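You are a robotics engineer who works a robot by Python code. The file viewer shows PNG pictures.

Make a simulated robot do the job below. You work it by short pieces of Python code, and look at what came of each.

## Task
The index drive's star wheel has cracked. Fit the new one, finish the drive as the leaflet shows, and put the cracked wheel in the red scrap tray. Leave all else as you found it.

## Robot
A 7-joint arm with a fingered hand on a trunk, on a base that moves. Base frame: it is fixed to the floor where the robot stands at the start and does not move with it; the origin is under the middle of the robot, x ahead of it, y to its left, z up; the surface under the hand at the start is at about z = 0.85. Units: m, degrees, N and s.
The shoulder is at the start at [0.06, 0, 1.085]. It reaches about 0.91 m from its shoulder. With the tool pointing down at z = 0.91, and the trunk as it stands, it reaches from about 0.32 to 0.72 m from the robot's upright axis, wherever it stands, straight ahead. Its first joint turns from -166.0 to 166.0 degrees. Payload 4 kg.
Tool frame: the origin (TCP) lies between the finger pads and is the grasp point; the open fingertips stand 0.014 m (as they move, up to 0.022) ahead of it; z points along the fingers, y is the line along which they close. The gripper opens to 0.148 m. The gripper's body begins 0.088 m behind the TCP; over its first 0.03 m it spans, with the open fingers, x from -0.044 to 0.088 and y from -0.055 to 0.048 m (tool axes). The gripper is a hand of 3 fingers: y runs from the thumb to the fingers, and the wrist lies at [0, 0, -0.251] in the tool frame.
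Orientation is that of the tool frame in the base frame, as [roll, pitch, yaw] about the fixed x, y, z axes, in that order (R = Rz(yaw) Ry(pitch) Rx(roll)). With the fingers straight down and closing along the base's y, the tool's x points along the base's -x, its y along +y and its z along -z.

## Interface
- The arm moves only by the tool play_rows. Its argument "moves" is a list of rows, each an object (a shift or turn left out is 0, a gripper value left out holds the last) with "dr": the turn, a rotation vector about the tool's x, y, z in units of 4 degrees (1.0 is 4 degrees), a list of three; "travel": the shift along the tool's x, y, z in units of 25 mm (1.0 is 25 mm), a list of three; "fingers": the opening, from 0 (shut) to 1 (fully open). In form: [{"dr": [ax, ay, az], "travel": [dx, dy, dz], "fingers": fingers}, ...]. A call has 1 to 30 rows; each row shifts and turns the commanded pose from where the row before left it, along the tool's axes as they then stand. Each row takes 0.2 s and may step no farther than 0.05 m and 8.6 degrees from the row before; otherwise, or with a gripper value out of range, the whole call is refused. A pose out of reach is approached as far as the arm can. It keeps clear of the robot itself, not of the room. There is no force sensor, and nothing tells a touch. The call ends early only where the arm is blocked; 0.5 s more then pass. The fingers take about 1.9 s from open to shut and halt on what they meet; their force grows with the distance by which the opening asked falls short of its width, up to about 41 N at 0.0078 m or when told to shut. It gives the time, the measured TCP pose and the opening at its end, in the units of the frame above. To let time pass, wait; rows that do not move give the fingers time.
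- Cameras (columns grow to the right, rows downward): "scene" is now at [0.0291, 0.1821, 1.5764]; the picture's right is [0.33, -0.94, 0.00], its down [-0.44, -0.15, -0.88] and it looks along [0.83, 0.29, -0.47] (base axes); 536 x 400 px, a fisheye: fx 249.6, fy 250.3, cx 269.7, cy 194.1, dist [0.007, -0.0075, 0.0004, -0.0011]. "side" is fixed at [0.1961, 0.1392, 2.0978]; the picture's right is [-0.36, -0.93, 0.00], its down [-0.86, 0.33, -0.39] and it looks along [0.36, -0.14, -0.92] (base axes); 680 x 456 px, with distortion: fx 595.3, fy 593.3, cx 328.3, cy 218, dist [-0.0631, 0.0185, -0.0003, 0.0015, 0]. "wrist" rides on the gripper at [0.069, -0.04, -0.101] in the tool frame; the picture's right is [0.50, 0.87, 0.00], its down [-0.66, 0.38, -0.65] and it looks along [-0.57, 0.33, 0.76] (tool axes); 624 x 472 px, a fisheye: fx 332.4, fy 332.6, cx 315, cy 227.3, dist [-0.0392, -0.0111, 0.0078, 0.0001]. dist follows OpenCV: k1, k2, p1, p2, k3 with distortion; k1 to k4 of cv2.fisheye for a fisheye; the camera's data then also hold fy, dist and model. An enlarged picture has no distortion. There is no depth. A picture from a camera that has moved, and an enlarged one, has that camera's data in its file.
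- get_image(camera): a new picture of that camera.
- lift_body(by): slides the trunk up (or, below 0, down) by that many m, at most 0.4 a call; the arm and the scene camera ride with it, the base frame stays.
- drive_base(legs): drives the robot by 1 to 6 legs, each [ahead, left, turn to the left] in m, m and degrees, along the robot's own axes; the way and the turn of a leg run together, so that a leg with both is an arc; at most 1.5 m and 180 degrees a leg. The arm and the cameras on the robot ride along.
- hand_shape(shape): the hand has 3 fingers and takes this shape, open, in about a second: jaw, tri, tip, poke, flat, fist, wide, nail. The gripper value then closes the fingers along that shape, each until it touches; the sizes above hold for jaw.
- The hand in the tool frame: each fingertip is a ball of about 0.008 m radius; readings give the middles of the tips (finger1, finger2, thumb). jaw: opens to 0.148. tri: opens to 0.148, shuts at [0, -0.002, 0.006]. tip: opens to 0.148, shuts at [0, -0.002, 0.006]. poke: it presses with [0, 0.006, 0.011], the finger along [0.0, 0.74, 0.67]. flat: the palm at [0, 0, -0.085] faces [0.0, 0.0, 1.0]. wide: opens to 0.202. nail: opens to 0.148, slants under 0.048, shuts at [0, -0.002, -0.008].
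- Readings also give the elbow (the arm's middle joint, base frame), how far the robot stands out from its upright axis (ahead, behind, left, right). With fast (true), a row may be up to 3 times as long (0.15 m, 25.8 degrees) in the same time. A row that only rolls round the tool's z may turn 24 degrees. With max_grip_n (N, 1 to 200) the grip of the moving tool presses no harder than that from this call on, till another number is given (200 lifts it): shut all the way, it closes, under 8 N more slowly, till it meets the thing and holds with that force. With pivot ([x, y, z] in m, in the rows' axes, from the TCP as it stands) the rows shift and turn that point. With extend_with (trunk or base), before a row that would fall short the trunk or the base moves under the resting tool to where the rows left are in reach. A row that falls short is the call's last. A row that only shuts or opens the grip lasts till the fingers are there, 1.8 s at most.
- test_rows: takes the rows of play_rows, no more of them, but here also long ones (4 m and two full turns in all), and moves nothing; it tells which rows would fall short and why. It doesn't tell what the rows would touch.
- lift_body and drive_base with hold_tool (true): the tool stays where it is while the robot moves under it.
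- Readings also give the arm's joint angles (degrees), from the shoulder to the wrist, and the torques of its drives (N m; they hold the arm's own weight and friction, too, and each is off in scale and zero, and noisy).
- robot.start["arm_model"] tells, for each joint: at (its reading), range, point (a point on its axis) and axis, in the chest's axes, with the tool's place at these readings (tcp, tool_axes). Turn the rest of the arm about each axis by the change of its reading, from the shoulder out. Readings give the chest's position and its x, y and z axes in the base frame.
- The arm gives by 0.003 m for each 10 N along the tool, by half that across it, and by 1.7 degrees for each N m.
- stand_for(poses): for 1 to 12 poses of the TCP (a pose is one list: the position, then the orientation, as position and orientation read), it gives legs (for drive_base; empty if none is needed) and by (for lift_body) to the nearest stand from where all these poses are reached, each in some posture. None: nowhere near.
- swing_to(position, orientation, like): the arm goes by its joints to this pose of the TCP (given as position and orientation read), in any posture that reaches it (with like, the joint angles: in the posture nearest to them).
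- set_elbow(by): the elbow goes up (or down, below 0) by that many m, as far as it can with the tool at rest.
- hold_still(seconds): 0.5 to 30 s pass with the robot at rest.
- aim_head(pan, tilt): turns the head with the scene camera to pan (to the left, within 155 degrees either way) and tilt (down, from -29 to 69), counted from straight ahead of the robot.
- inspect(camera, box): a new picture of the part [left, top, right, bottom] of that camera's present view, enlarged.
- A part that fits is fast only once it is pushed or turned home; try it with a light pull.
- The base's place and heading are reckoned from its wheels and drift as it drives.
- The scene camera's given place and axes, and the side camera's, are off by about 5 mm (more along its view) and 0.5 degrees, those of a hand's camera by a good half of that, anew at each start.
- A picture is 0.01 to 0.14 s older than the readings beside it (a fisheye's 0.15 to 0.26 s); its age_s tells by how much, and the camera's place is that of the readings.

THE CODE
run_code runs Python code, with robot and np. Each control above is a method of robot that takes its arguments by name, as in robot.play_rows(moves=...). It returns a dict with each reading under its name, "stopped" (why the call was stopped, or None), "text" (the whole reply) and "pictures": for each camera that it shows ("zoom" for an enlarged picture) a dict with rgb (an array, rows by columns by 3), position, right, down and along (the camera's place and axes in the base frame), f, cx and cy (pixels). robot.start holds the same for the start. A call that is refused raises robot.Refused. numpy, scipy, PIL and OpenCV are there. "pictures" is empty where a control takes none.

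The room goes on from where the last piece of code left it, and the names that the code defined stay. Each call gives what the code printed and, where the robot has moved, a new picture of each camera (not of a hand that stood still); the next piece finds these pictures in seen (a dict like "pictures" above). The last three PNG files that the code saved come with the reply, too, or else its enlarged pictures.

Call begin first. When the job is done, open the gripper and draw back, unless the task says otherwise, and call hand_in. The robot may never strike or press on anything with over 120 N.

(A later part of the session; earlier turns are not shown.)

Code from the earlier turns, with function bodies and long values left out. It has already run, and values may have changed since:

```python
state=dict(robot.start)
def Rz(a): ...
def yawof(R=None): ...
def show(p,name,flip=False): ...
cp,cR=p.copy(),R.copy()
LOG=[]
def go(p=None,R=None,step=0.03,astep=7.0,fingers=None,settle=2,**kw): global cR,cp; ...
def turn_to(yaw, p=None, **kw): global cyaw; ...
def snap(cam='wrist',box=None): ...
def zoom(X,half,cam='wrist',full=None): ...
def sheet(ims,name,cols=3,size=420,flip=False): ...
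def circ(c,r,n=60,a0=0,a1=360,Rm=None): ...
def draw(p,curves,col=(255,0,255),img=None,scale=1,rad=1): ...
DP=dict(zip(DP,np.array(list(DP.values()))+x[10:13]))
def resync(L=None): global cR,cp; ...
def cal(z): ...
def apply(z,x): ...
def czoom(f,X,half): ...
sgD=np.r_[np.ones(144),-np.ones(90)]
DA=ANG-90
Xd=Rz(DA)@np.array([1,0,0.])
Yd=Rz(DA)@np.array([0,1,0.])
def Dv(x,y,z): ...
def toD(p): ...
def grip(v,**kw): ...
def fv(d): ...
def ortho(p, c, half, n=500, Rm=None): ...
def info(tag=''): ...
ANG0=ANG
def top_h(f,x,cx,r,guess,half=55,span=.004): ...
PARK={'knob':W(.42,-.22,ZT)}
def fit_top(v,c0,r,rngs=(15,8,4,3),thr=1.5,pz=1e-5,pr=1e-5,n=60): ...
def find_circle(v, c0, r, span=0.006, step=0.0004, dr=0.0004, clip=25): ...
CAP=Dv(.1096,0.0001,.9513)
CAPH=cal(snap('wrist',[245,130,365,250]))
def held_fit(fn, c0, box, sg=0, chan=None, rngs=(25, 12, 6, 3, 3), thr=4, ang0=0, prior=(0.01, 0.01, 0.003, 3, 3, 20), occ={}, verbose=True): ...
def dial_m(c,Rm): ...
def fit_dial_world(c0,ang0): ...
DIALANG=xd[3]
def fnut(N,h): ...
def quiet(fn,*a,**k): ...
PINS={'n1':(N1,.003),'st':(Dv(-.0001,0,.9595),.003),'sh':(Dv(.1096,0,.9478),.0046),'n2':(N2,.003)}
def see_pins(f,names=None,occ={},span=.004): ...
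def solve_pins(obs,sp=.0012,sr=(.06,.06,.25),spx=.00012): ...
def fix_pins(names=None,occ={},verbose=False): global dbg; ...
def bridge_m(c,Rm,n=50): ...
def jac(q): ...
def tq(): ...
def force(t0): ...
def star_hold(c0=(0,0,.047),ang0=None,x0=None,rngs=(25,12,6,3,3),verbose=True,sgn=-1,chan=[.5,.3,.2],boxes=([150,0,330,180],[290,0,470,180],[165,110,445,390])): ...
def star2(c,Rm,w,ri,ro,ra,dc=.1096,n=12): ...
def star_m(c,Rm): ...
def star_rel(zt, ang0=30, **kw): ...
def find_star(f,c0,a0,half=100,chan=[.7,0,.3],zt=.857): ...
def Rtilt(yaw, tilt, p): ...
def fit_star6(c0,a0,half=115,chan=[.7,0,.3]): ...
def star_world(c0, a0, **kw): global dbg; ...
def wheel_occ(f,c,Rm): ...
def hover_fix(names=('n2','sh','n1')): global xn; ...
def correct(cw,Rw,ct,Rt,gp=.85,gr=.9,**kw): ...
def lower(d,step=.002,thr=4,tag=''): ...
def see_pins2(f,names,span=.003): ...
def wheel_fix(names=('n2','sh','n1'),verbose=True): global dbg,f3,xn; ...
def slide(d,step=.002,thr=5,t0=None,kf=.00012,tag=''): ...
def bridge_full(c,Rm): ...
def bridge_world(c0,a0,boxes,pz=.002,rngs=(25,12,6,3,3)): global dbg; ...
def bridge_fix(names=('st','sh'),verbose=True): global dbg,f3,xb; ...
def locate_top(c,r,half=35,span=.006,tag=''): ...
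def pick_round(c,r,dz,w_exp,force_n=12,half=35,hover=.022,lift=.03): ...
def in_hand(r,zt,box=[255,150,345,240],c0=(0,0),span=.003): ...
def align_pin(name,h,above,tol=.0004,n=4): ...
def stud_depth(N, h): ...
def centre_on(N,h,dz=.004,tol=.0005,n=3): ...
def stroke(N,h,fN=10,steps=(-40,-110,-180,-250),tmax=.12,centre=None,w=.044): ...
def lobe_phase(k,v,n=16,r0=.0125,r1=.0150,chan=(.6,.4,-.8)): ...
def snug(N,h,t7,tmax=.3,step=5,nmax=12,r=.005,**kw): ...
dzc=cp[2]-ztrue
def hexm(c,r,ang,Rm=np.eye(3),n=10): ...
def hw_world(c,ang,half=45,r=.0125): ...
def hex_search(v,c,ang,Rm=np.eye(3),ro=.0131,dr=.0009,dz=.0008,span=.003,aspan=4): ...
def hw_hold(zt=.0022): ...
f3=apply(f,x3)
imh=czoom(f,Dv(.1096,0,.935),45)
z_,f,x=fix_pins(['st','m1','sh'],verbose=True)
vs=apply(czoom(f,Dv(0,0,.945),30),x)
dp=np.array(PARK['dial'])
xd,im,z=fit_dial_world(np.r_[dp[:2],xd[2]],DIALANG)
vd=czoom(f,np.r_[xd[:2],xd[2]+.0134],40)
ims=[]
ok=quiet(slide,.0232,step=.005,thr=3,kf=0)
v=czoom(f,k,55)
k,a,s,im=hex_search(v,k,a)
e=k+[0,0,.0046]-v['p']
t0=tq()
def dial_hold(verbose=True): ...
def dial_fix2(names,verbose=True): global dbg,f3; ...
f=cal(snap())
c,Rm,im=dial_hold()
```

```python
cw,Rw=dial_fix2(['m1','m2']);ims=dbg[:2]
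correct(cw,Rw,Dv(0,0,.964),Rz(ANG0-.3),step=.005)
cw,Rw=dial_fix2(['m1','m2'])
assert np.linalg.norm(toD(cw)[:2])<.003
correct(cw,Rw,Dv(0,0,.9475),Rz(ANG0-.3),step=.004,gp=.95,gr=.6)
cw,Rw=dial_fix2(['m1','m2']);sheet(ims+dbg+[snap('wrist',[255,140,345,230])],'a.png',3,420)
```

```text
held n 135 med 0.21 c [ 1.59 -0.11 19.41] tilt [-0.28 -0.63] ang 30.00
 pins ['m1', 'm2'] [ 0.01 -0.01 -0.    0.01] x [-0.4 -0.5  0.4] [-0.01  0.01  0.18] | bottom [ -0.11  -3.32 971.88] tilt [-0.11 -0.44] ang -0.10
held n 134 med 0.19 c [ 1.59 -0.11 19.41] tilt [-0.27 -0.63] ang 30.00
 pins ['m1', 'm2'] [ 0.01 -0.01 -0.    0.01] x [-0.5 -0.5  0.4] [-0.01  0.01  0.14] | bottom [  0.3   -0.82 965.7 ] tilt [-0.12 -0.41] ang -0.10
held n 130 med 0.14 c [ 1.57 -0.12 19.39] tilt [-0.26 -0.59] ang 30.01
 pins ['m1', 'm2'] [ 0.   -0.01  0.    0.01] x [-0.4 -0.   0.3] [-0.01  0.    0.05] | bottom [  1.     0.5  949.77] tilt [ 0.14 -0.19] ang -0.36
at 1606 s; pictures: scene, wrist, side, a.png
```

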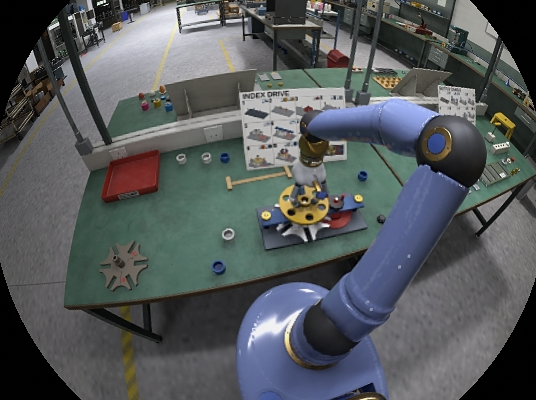

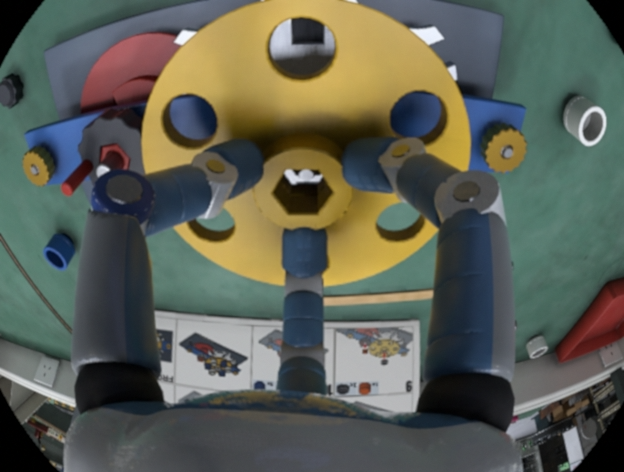

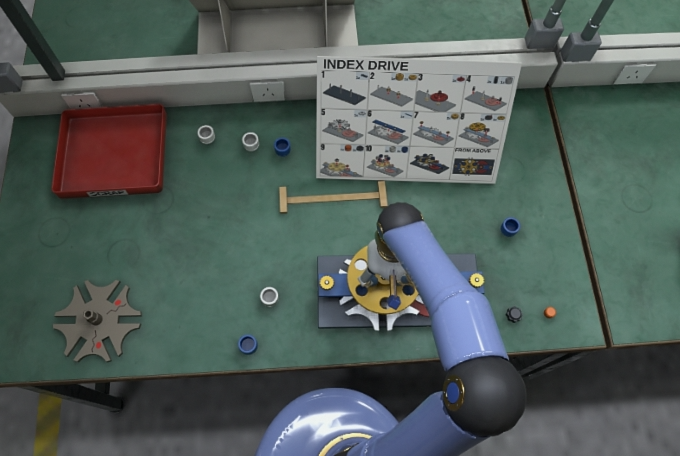

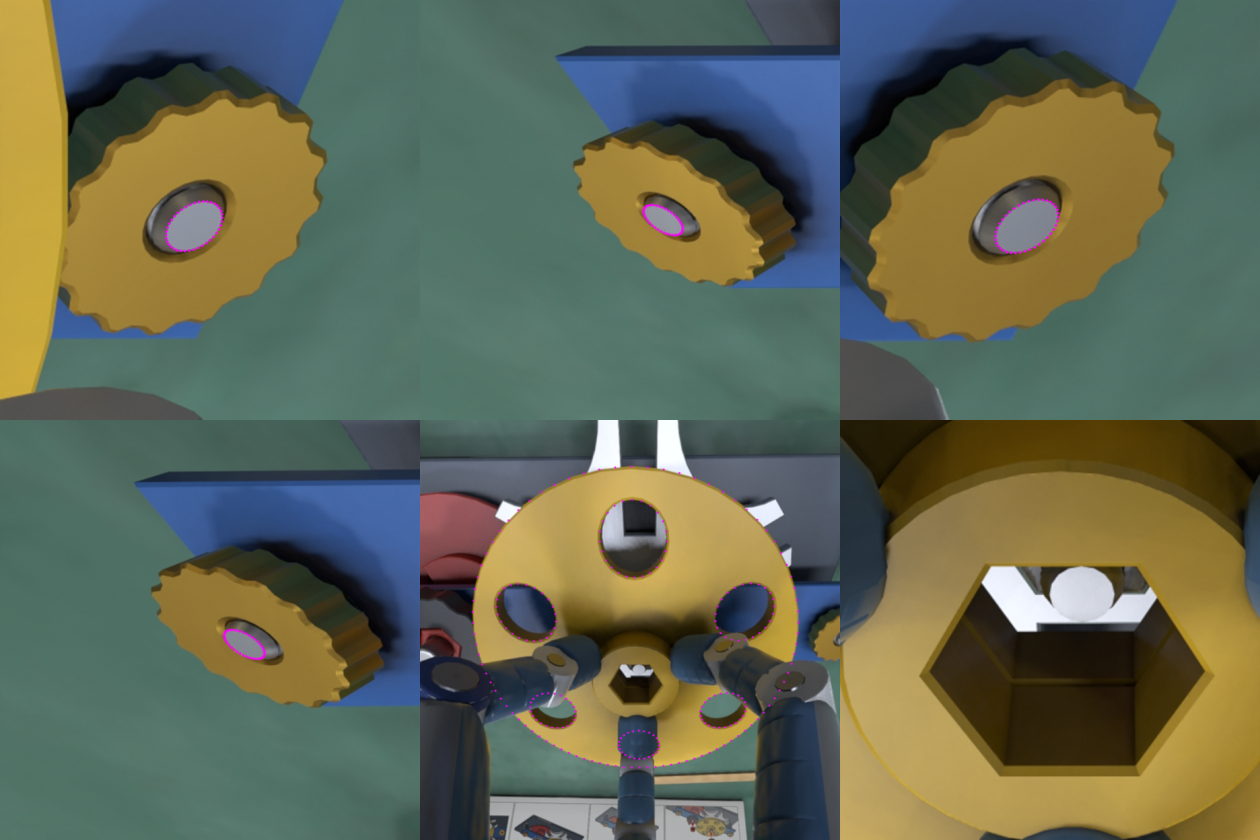

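```python
for i in range(3):
    correct(cw,Rw,Dv(0,0,.946),Rz(ANG0-.3),gp=.8,gr=.4)
    cw,Rw=dial_fix2(['m1','m2','st'],False)
    if np.linalg.norm(toD(cw)[:2])<.0004: break
tD=tq();ok=slide(.028,step=.002,thr=5,t0=tD)
cw,Rw=dial_fix2(['m1','st']);sheet(dbg+[snap('wrist',[255,140,345,230])],'a.png',2,500)
```

```text
pins ['m1', 'm2', 'st'] [ 0.08 -0.03  0.03 -0.05 -0.11  0.1 ] x [ 0.3 -1.2 -0.5] [ 0.05 -0.    0.07] | bottom [  0.15   0.62 947.19] tilt [ 0.1  -0.18] ang -0.17
 pins ['m1', 'm2', 'st'] [ 0.09 -0.02  0.04 -0.03 -0.14  0.06] x [-0.8 -0.9 -0.2] [0.01 0.01 0.13] | bottom [ -0.21  -0.4  946.7 ] tilt [0.2 0.3] ang -0.34
 pins ['m1', 'm2', 'st'] [ 0.09 -0.03  0.04 -0.02 -0.14  0.06] x [-0.1 -0.1  0.4] [0.01 0.01 0.08] | bottom [ -0.17  -0.04 945.57] tilt [0.27 0.32] ang -0.27
 z 0.9695 read 0.9702 [ 0.05 -0.04  0.18 -0.  ]
 z 0.9675 read 0.9668 [-0.02 -1.25  0.81  0.01]
 z 0.9655 read 0.9665 [-0.47  0.63  0.35  0.01]
 z 0.9635 read 0.9649 [ 0.  -0.1  0.6 -0. ]
 z 0.9615 read 0.9625 [ 0.1  -0.19  0.65  0.01]
 z 0.9595 read 0.9608 [-0.02 -0.26  0.62 -0.  ]
 z 0.9575 read 0.9585 [ 0.07 -0.35  0.37  0.  ]
 z 0.9555 read 0.9558 [ 0.69 -1.23  0.62  0.  ]
 z 0.9535 read 0.9530 [ 0.23 -0.99  0.53  0.  ]
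 z 0.9515 read 0.9514 [ 0.03  0.14  0.4  -0.01]
 z 0.9495 read 0.9501 [ 0.13 -0.11  0.41 -0.  ]
 z 0.9475 read 0.9499 [ 0.38 -0.72  4.89  0.01]
 z 0.9455 read 0.9496 [ 0.36 -0.64  9.69  0.01]
contact
held n 124 med 0.12 c [ 1.54 -0.07 19.08] tilt [-0.08 -0.49] ang 29.71
 pins ['m1', 'st'] [ 0.03  0.01 -0.02 -0.01] x [-0.3 -0.2 -0.4] [-0.01  0.01  0.2 ] | bottom [ -0.69   0.53 922.73] tilt [0.02 0.04] ang -0.48
at 1624 s; pictures: scene, wrist, side, a.png
```

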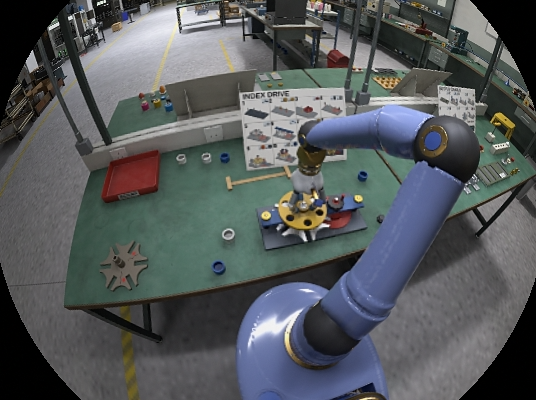

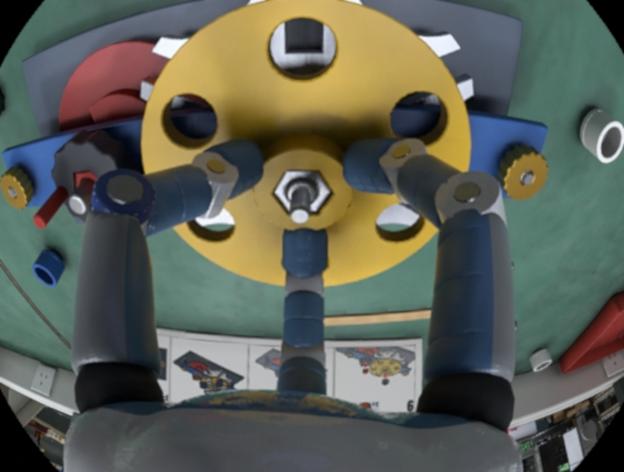

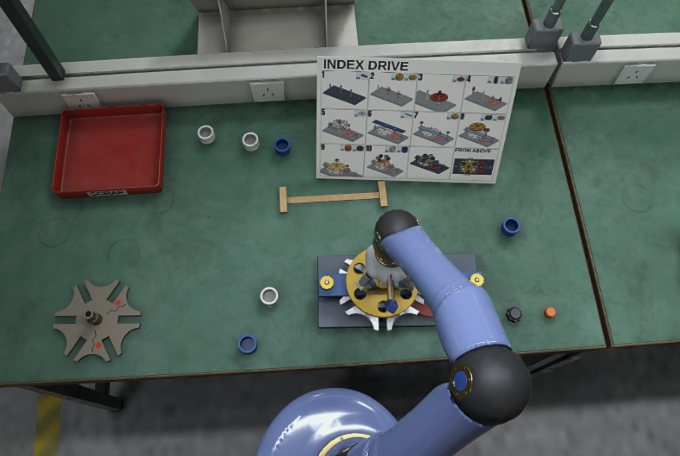

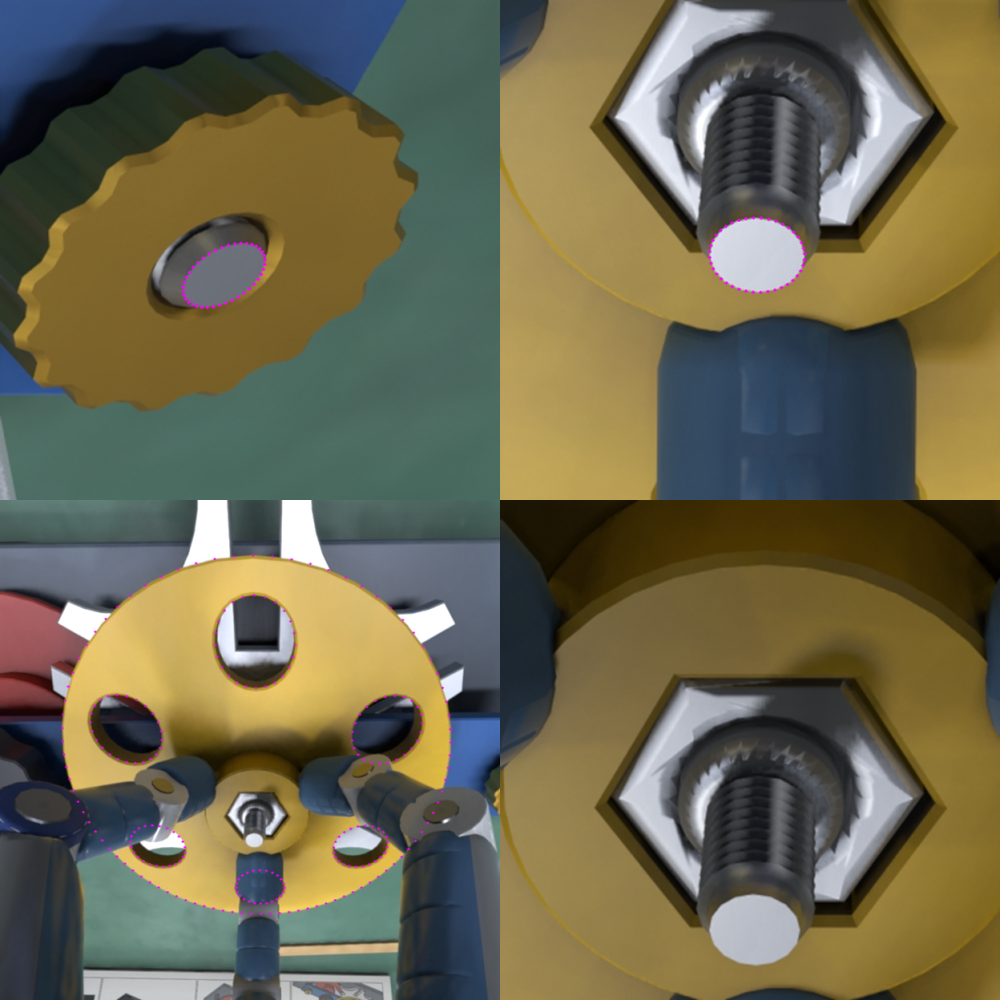

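```python
go(cp+[0,0,.003],settle=1);grip(fv(.058));go(cp+[0,0,.03],step=.006);LOG.clear()
go(cp+[0,0,.045]);go(cp+[0,0,.005]);go(cp+[0,0,.005]);resync()
f=cal(snap());imd=czoom(f,Dv(0,0,.935),120)
c_=np.r_[PARK['cap'][:2],.866]
turn_to(-80,np.r_[c_[:2],1.03],settle=0);grip(fv(.04));go(np.r_[c_[:2],.93]);info()
k1,v1,im1,r1=locate_top(c_,.009);print(k1,r1,v1['p'])
turn_to(-200);k2,v2,im2,r2=locate_top(c_,.009);print(k2,r2,v2['p'])
def tri2(v1,k1,v2,k2):
    A=np.zeros((3,3));b=np.zeros(3)
    for v,k in ((v1,k1),(v2,k2)):
        d=k-v['position'];d/=np.linalg.norm(d);M=np.eye(3)-np.outer(d,d);A+=M;b+=M@k
    return np.linalg.solve(A,b)
X=tri2(v1,k1,v2,k2);print(X);turn_to(-80)
sheet([imd,im1,im2],'a.png',3,420);print(CAP,CAPH if not isinstance(CAPH,dict) else '')
```

```text
resync 3 [-2.6059 -1.4823  1.1617] [ 0.1153 -0.2084  0.0148]
 lag [ 0.7  2.1 -1.6] dyaw 0.1 w 0.0398 tq [0.62, -24.9, 4.7, -5.9, 0.08, -0.09, -0.05] q7 -57.4
[ 0.309  -0.4099  0.866 ] 0.009145642870750712 [ 0.31   -0.4072  0.9286]
[ 0.3091 -0.4098  0.866 ] 0.008874333840450537 [ 0.3089 -0.4072  0.9304]
[ 0.3091 -0.4099  0.8659]
[ 0.4471 -0.1899  0.9513]
at 1644 s; pictures: scene, wrist, side, a.png
```

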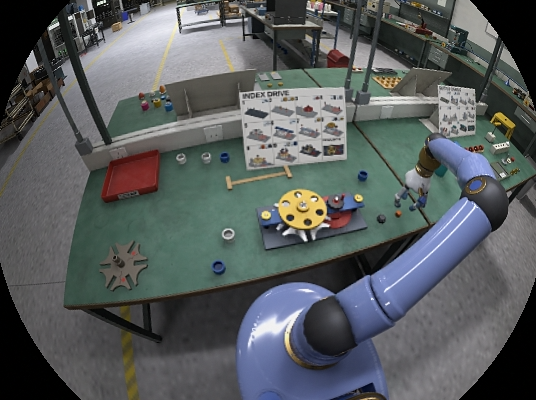

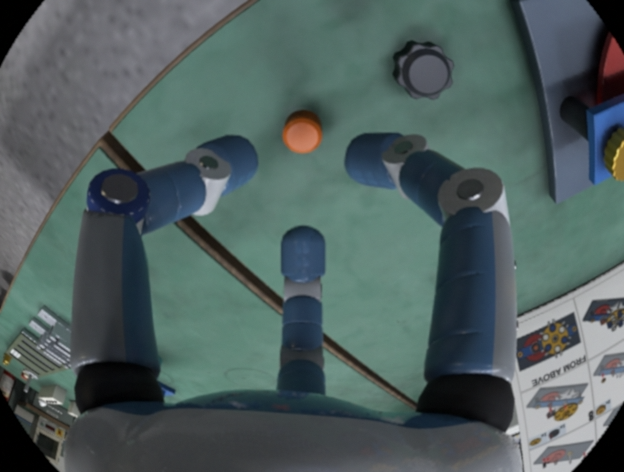

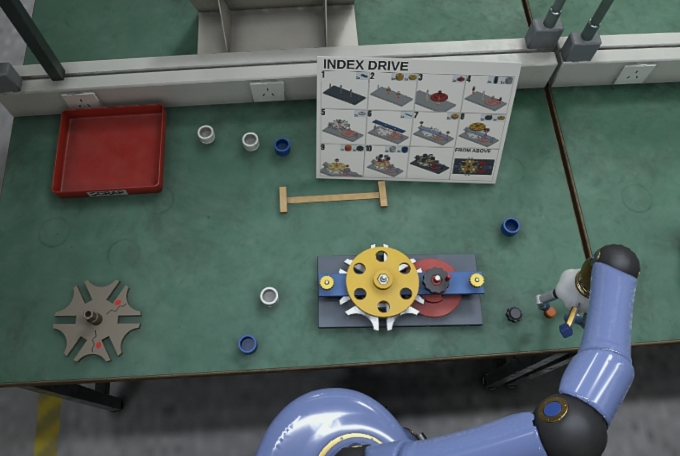

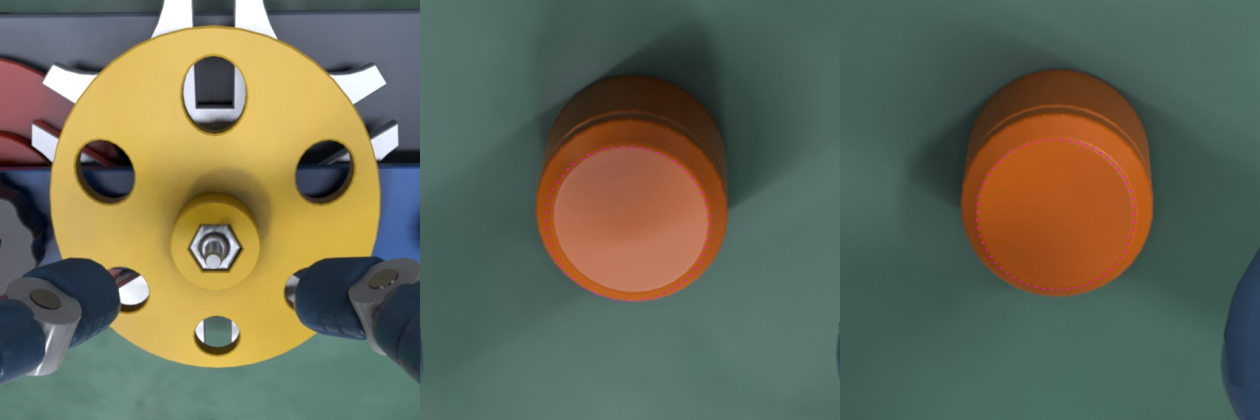

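```python
k,ims=pick_round(X,.0087,.003,.019,force_n=18,half=30)
h1,rr,im=in_hand(.0087,.003);print(h1,rr);ims.append(im)
go(np.r_[cp[:2],1.02],step=.02,settle=0);go(Dv(.1096,0,1.02),settle=0);go(Dv(.1096,0,1.0));info()
h1,rr,im=in_hand(.0087,.003);print(h1,rr)
hb=h1+[0,0,.0165];v,im2,e=align_pin('sh',hb,.052,n=0)
sheet(ims[1:]+[im2],'a.png',3,420)
```

```text
e [ 1.2  0.9 -1.6] r 0.0087 k [ 0.3081 -0.4094  0.8659] tilt [-0.13  0.1 ]
 e [0.  0.6 0.4] r 0.0087 k [ 0.3085 -0.4094  0.8659] tilt [-0.05  0.06]
 e [-0.8  0.2  1. ] r 0.0086 k [ 0.3079 -0.4091  0.8659] tilt [-0.12  0.09]
 at grip e [-0.3 -0.6 -0.1] free True
 width 0.0184 [[0.0152, 0.0083, 0.0051], [-0.012, 0.0078, 0.0044], [-0.0006, -0.0154, 0.0047]]
 lifted 0.0182
[ 0.0016 -0.0001  0.003 ] 0.008743262307101261
 lag [-0.5  0.5  1.8] dyaw -0.2 w 0.0186 tq [0.46, -15.27, 3.24, -6.58, 0.08, -0.07, -0.08] q7 -32.1
[ 0.0014 -0.0002  0.003 ] 0.008833141696724599
 e [-0.05 -2.24 -1.59] tilt [-0.09  0.13]
at 1658 s; pictures: scene, wrist, side, a.png
```

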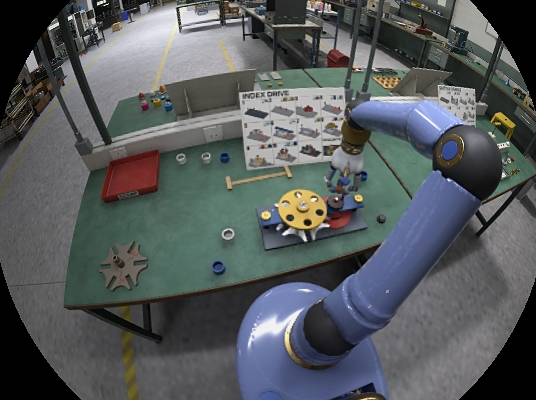

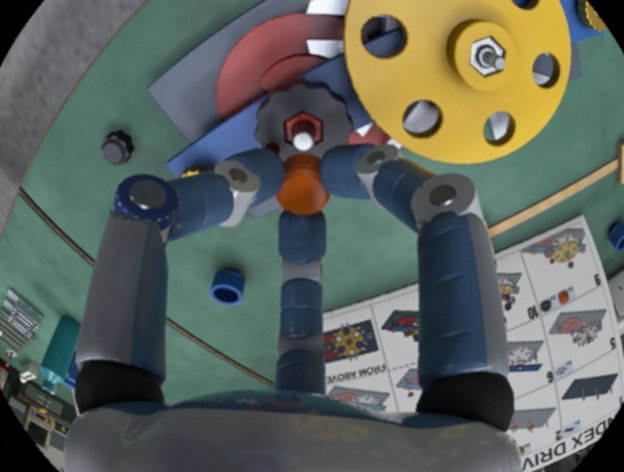

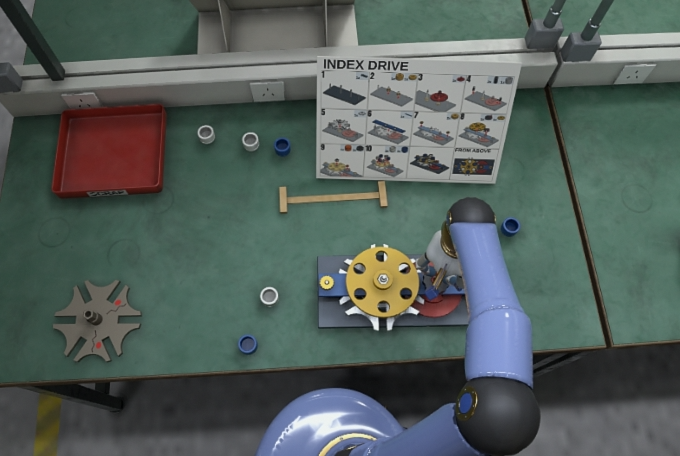

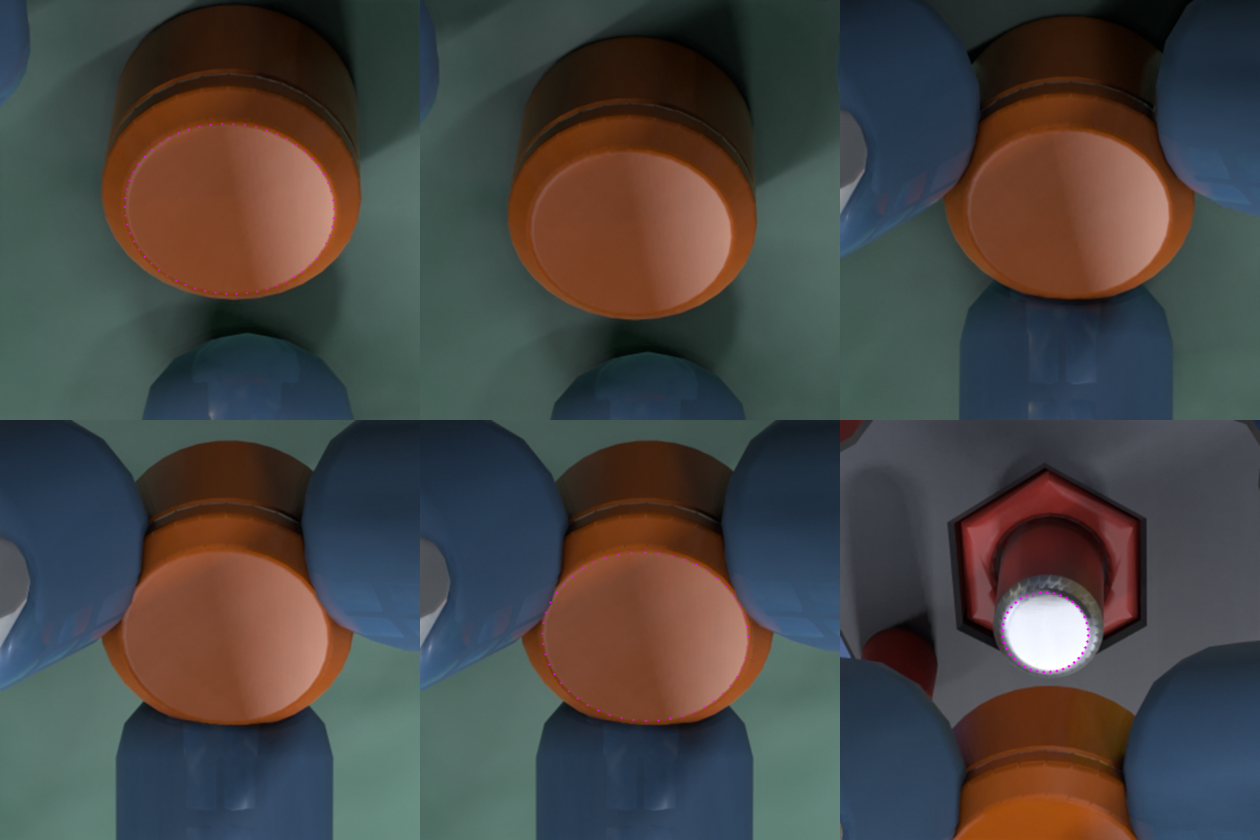

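```python
v,im,e=align_pin('sh',hb,.053)
assert np.linalg.norm(e[:2])<.0008
dzc=cp[2]-(.9478+.053-e[2]);print('dzc',dzc)
tC=tq();ok=slide(.03,step=.006,thr=3,t0=tC,kf=0)
if ok: ok=slide(.018,step=.0015,thr=6,t0=tC)
print('true TCP z',cp[2]-dzc)
h2,rr,im2=in_hand(.0087,.003);print(h2)
sheet([im,im2,zoom(Dv(.1096,0,.945),14,'scene')],'a.png',3,420)
```

```text
e [-0.05 -2.21 -0.59] tilt [-0.09  0.13]
 e [ 1.18 -1.32 -0.36] tilt [-0.05  0.13]
 e [-0.16 -0.83 -0.2 ] tilt [-0.11  0.1 ]
 e [-0.45  1.13  1.97] tilt [-0.07  0.11]
 e [ 0.28 -0.87 -0.18] tilt [-0.08  0.1 ]
Traceback (most recent call last):
  File "code154", line 2, in <module>
    assert np.linalg.norm(e[:2])<.0008
           ^^^^^^^^^^^^^^^^^^^^^^^^^^^
AssertionError
at 1662 s; pictures: scene, wrist, side, 2484_zoom.png, 2487_zoom.png, 2490_zoom.png
```

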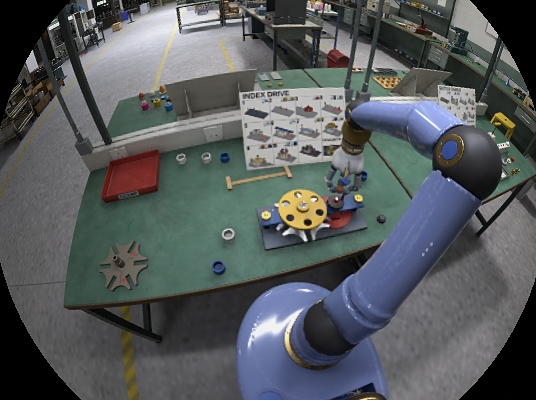

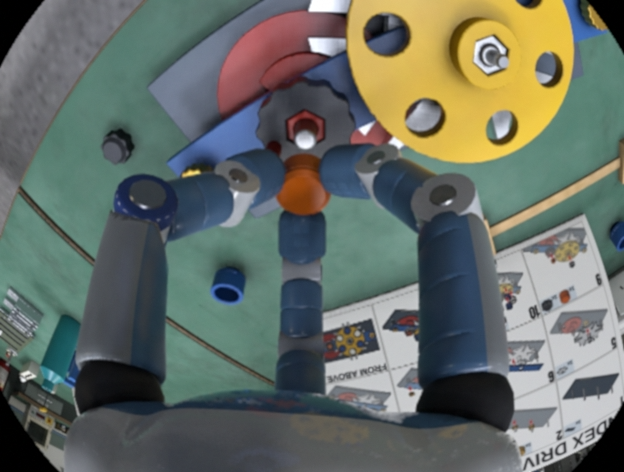

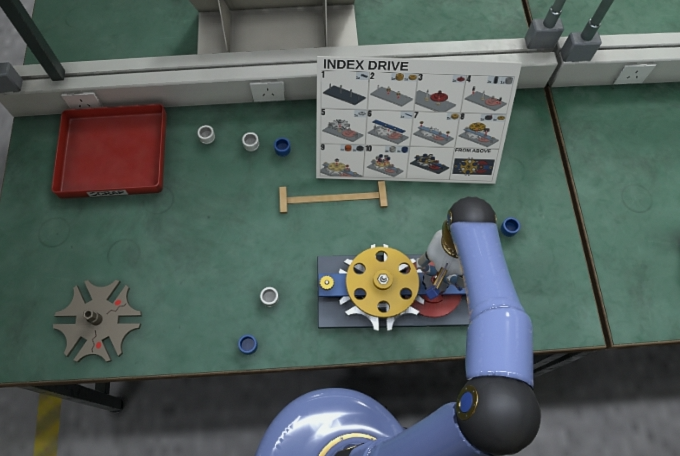

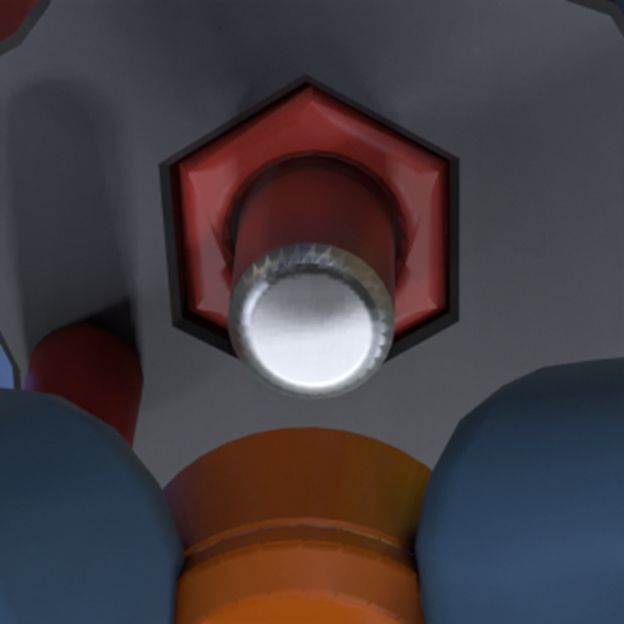

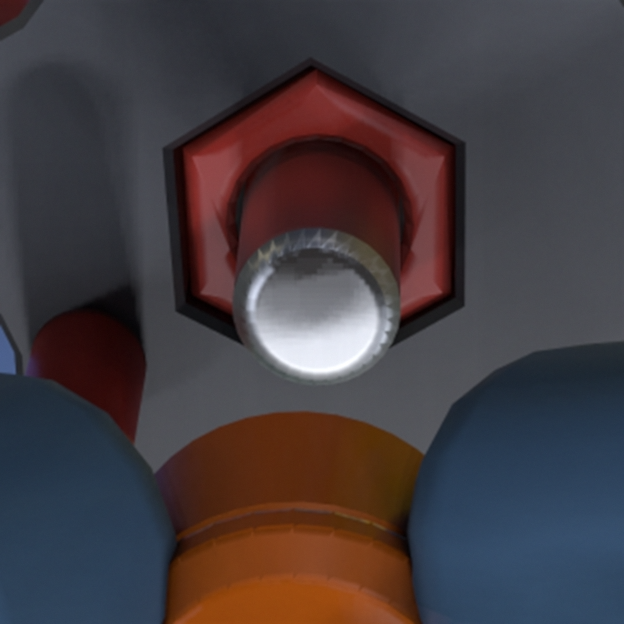

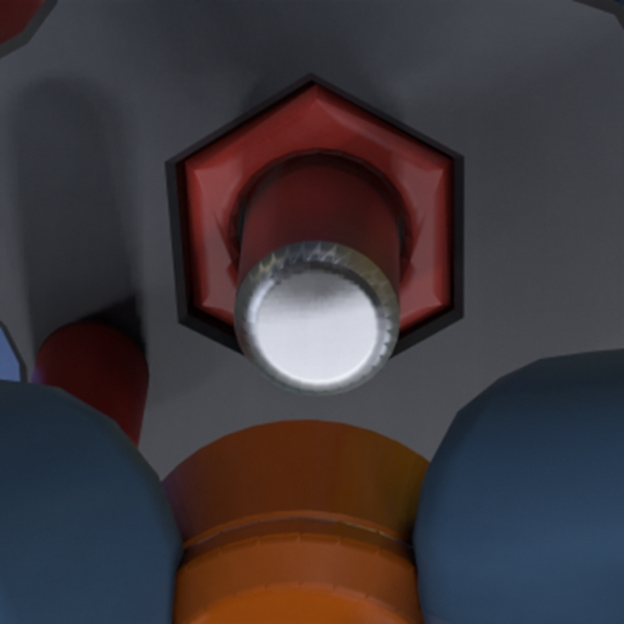

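```python
def align_via(names,tgt,h,tol=.0004,n=5,gain=.7):
    for i in range(n+1):
        f=cal(snap());o=see_pins2(f,names,.004);x3,r=solve_pins(o);v=apply(f,x3)
        e=np.array(tgt)-(v['p']+np.r_[(v['R']@h)[:2],0]);print(' e',(e*1000).round(2),'res',r.round(2),'x',(x3[:3]*1000).round(1))
        assert np.linalg.norm(e[:2])<.006
        if (np.linalg.norm(e[:2])<tol and abs(e[2])<.0015) or i==n: break
        go(cp+np.r_[e[:2]*gain,e[2]*(1 if abs(e[2])>.003 else .5)],step=.005,settle=3)
    return v,[a[3] for a in o.values()],e
v,ims,e=align_via(['st','sh'],Dv(.1096,0,1.0),hb,n=0)
v,ims2,e=align_via(['st'],Dv(.1096,0,.9715),hb)
sheet(ims+ims2+[snap('wrist',[245,110,365,230])],'a.png',2,500)
```

```text
e [ 0.18 -0.75 -0.76] res [ 0.01  0.   -0.   -0.01] x [-0.5  0.7 -0.2]
 e [  0.23  -0.66 -29.44] res [ 0.01 -0.01] x [-0.6  0.6 -0. ]
 e [ 0.81 -0.45  0.34] res [-0. -0.] x [0.1 0.5 0.1]
 e [ 0.83 -0.47  0.29] res [-0.   -0.01] x [0.  0.5 0.1]
 e [-0.11  0.11  0.65] res [0.01 0.  ] x [-1.1 -0.1 -0.2]
at 1666 s; pictures: scene, wrist, side, a.png
```

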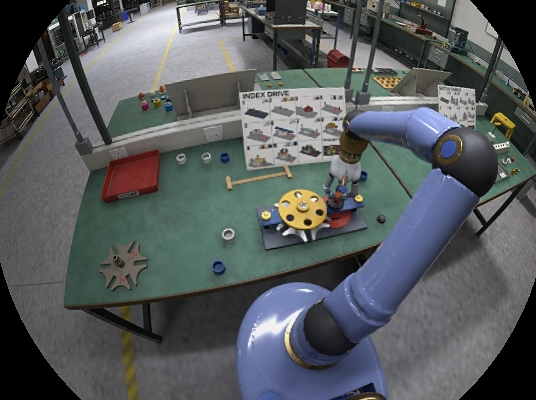

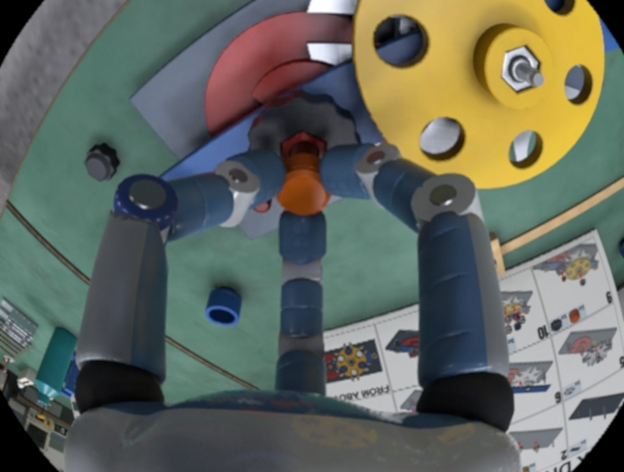

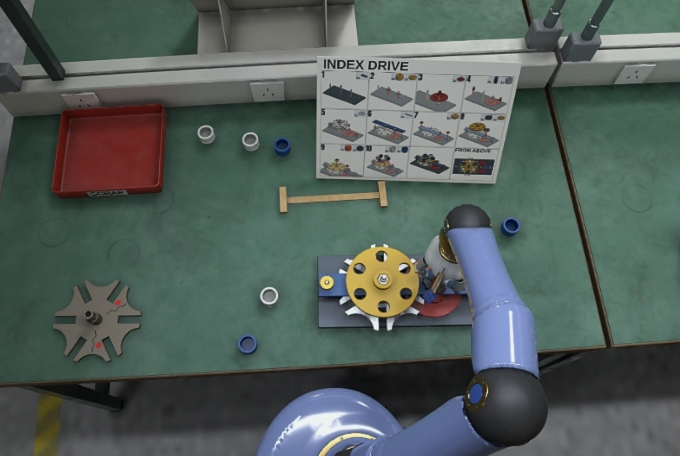

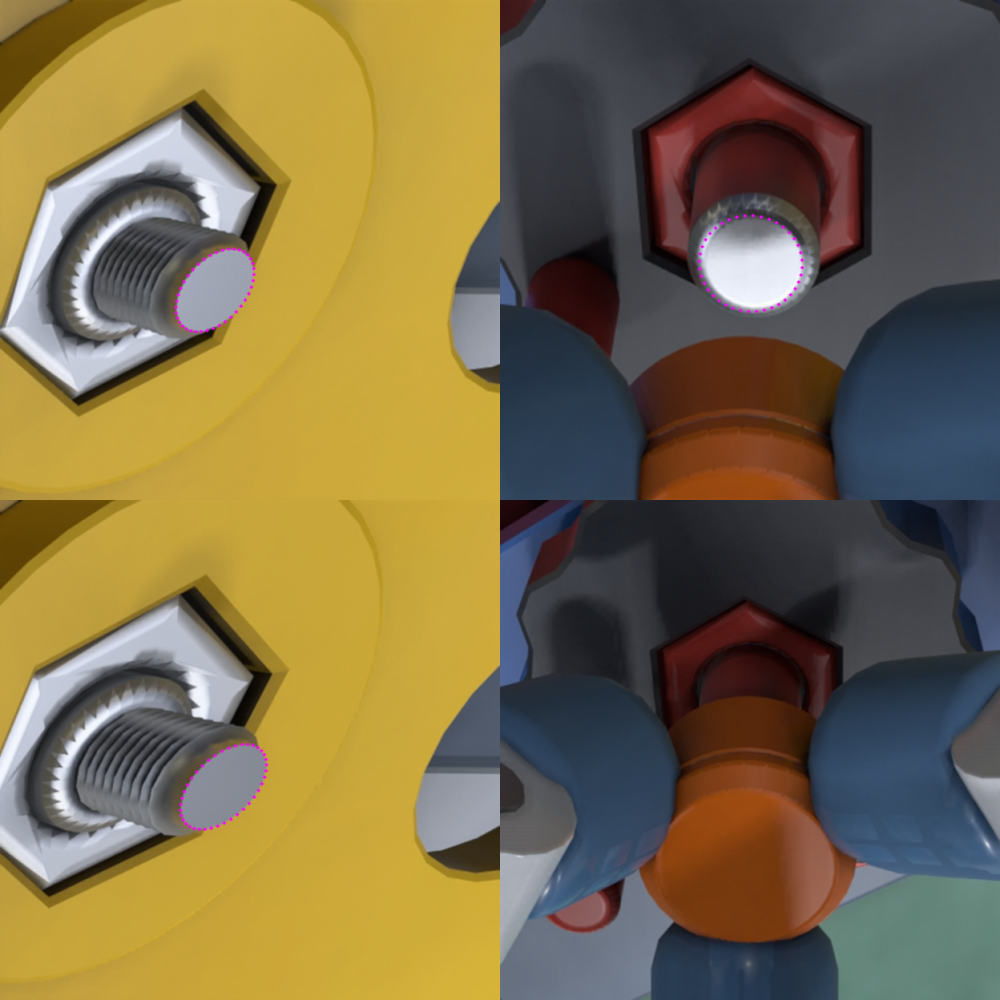

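```python
dzc=cp[2]-(.9715-e[2]);print('dzc',dzc)
tC=tq();ok=slide(.0195,step=.0013,thr=6,t0=tC)
print('true TCP z',cp[2]-dzc)
h2,rr,im2=in_hand(.0087,.003);print(h2)
sheet([im2,zoom(Dv(.1096,0,.945),14,'scene')],'a.png',2,500)
```

```text
dzc 0.0007232912575216854
 z 0.9703 read 0.9680 [-0.02  0.02 -0.04  0.01]
 z 0.9690 read 0.9694 [-0.21 -0.51  1.2   0.04]
 z 0.9677 read 0.9656 [ 0.05 -0.08  0.11  0.  ]
 z 0.9664 read 0.9656 [ 0.3  -0.13  1.13  0.01]
 z 0.9651 read 0.9644 [ 0.52 -0.39  2.71 -0.  ]
 z 0.9638 read 0.9633 [ 0.5  -0.86  0.27  0.01]
 z 0.9625 read 0.9613 [ 0.36 -0.47 -0.02  0.01]
 z 0.9612 read 0.9602 [ 0.13 -0.4   0.01  0.01]
 z 0.9599 read 0.9591 [-0.01 -0.38 -0.19  0.02]
 z 0.9586 read 0.9572 [ 0.05 -0.27 -0.5   0.01]
 z 0.9573 read 0.9569 [ 0.43 -0.98  0.86  0.02]
 z 0.9560 read 0.9556 [-0.06 -3.35  1.4   0.02]
 z 0.9547 read 0.9561 [-0.   -0.91 -0.06  0.02]
 z 0.9534 read 0.9535 [0.29 0.2  3.77 0.01]
 z 0.9521 read 0.9532 [0.22 0.17 6.24 0.01]
contact
true TCP z 0.9513544704370114
[ 0.0007 -0.0001  0.003 ]
at 1679 s; pictures: scene, wrist, side, a.png
```

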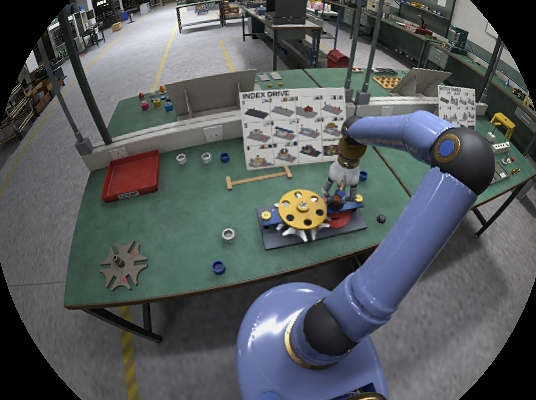

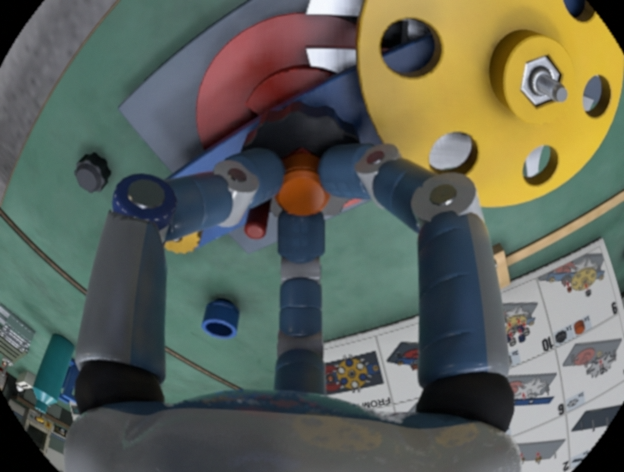

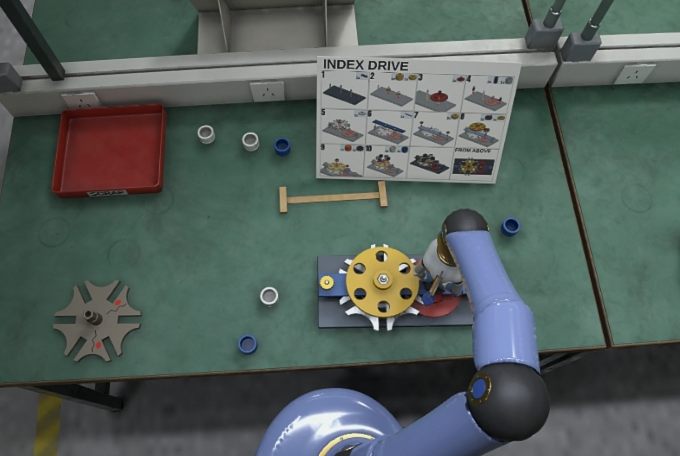

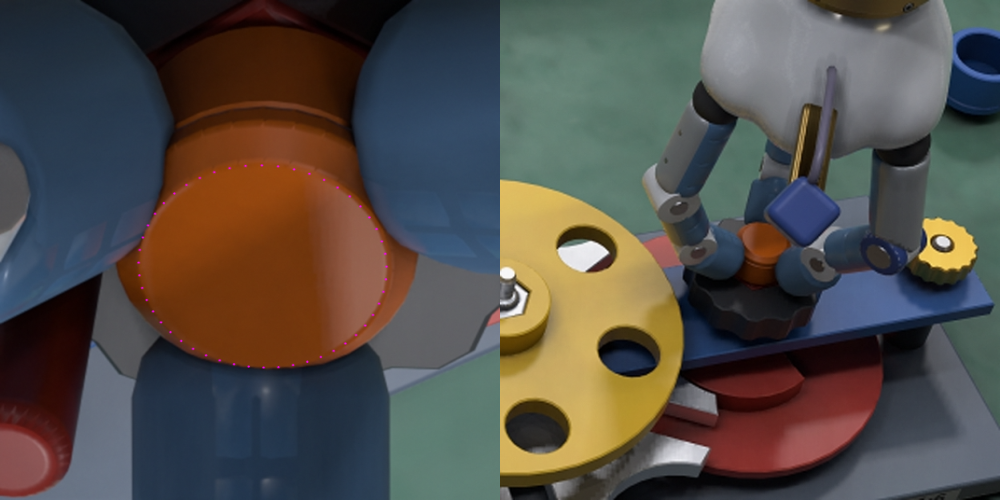

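```python
go(cp+[0,0,.0015],settle=1);grip(fv(.036));go(cp+[0,0,.025],step=.005);LOG.clear()
go(cp+[0,0,.005]);go(cp+[0,0,.004]);go(cp+[0,0,.004]);resync()
def cap_height():
    f=cal(snap());o=see_pins2(f,['st'],.004);x3,r=solve_pins(o)
    hh,im=quiet(top_h,f,x3,.1096,.0087,.9513,half=40)
    v=apply(czoom(f,Dv(.1096,0,.945),40),x3)
    return hh,im,v
hh,im,v=cap_height();print(hh)
B=[zoom(Dv(.1096,0,.945),14,'scene')]
sheet([im,B[0]]+[a for a in (CAPH,) if isinstance(a,dict)],'a.png',3,420)
```

```text
resync 3 [ 0.3034  2.0435 -1.0111] [ 0.0813  0.1157 -0.1999]
0.9532608649930483
at 1685 s; pictures: scene, wrist, side, a.png
```

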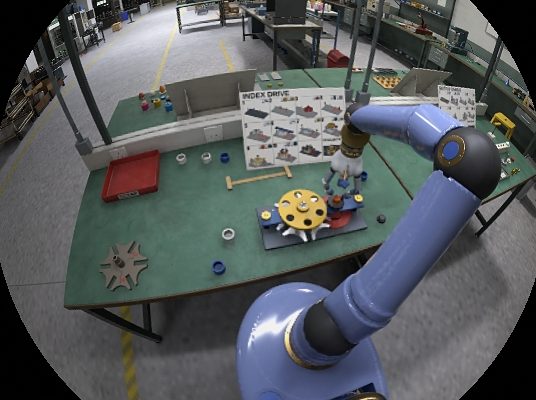

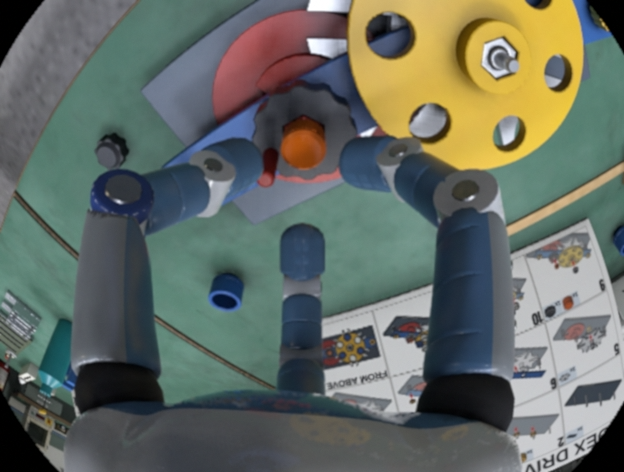

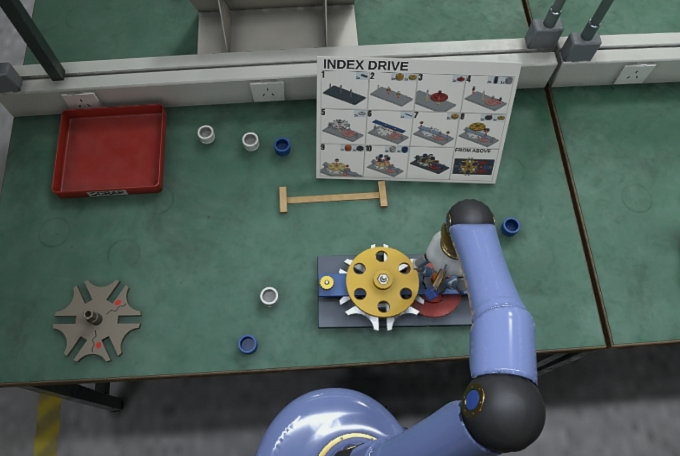

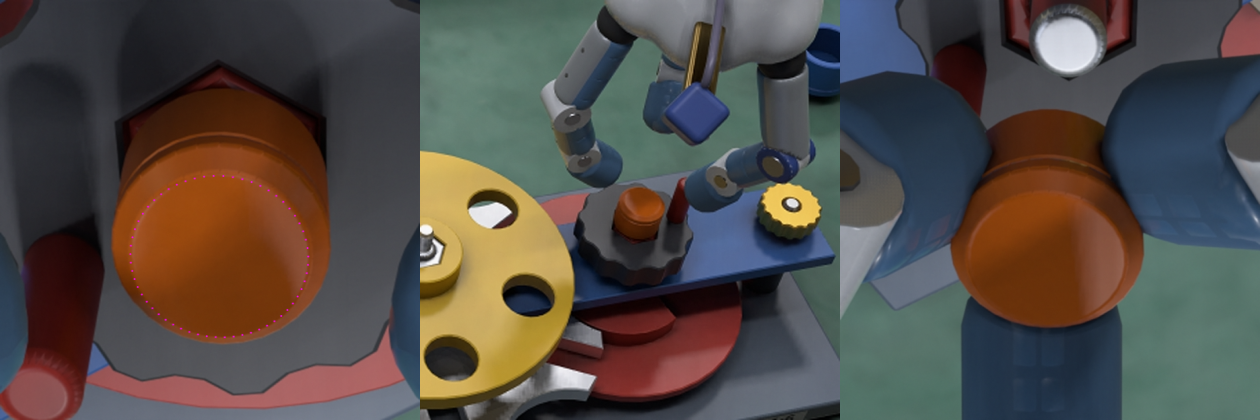

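```python
def cap_rel():
    f=cal(snap());v=czoom(f,Dv(.1096,0,.945),40)
    c,a,s,_=hex_search(v,Dv(.1096,0,.9343),DA)
    k0=find_circle(v,np.r_[c[:2],.9523],.0087,.003,.0002,.0003);k_=quiet(fit_top,v,k0,.0087,(4,3),pr=.0001)
    d=k_[:3]-v['position'];t=((c-v['position'])[:2]@d[:2])/(d[:2]@d[:2]);P=v['position']+t*d
    print('cap top over handwheel %.2f mm, side %.2f'%((P[2]-.9343)*1000,np.linalg.norm((P-c)[:2])*1000))
    return draw(v,hexm(c,.0131,a)+[circ(k_[:3],k_[3])]),v,c
im0_,v,c=cap_rel();e=np.r_[c[:2],.99]-v['p'];print(e*1000);PC=cp+e
go(cp+e);grip(0,max_grip_n=20);print(state['fingertips'])
go(cp-[0,0,.014],step=.005);tP=tq();ok=slide(.012,step=.0015,thr=3,t0=tP,kf=0)
z0=state['position'][2];im1_=zoom(Dv(.1096,0,.955),14,'scene');sheet([im0_,im1_,snap('wrist',[245,110,365,230])],'a.png',3,420)
```

```text
cap top over handwheel 17.45 mm, side 0.22
[-1.2846  0.9062 -0.5685]
[[0.0068, 0.0028, 0.0058], [-0.0046, 0.003, 0.0052], [-0.0001, -0.0065, 0.0059]]
 z 0.9745 read 0.9751 [-0.05  0.13 -0.19 -0.  ]
 z 0.9730 read 0.9738 [ 0.01  0.12 -0.15 -0.  ]
 z 0.9715 read 0.9723 [-0.    0.16 -0.16 -0.01]
 z 0.9700 read 0.9708 [-0.03  0.22 -0.48 -0.  ]
 z 0.9685 read 0.9698 [ 0.06  0.21 -0.29 -0.03]
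 z 0.9670 read 0.9686 [ 0.18  0.35  0.92 -0.01]
 z 0.9655 read 0.9684 [ 0.25  0.42  7.13 -0.  ]
contact
at 1693 s; pictures: scene, wrist, side, a.png
```

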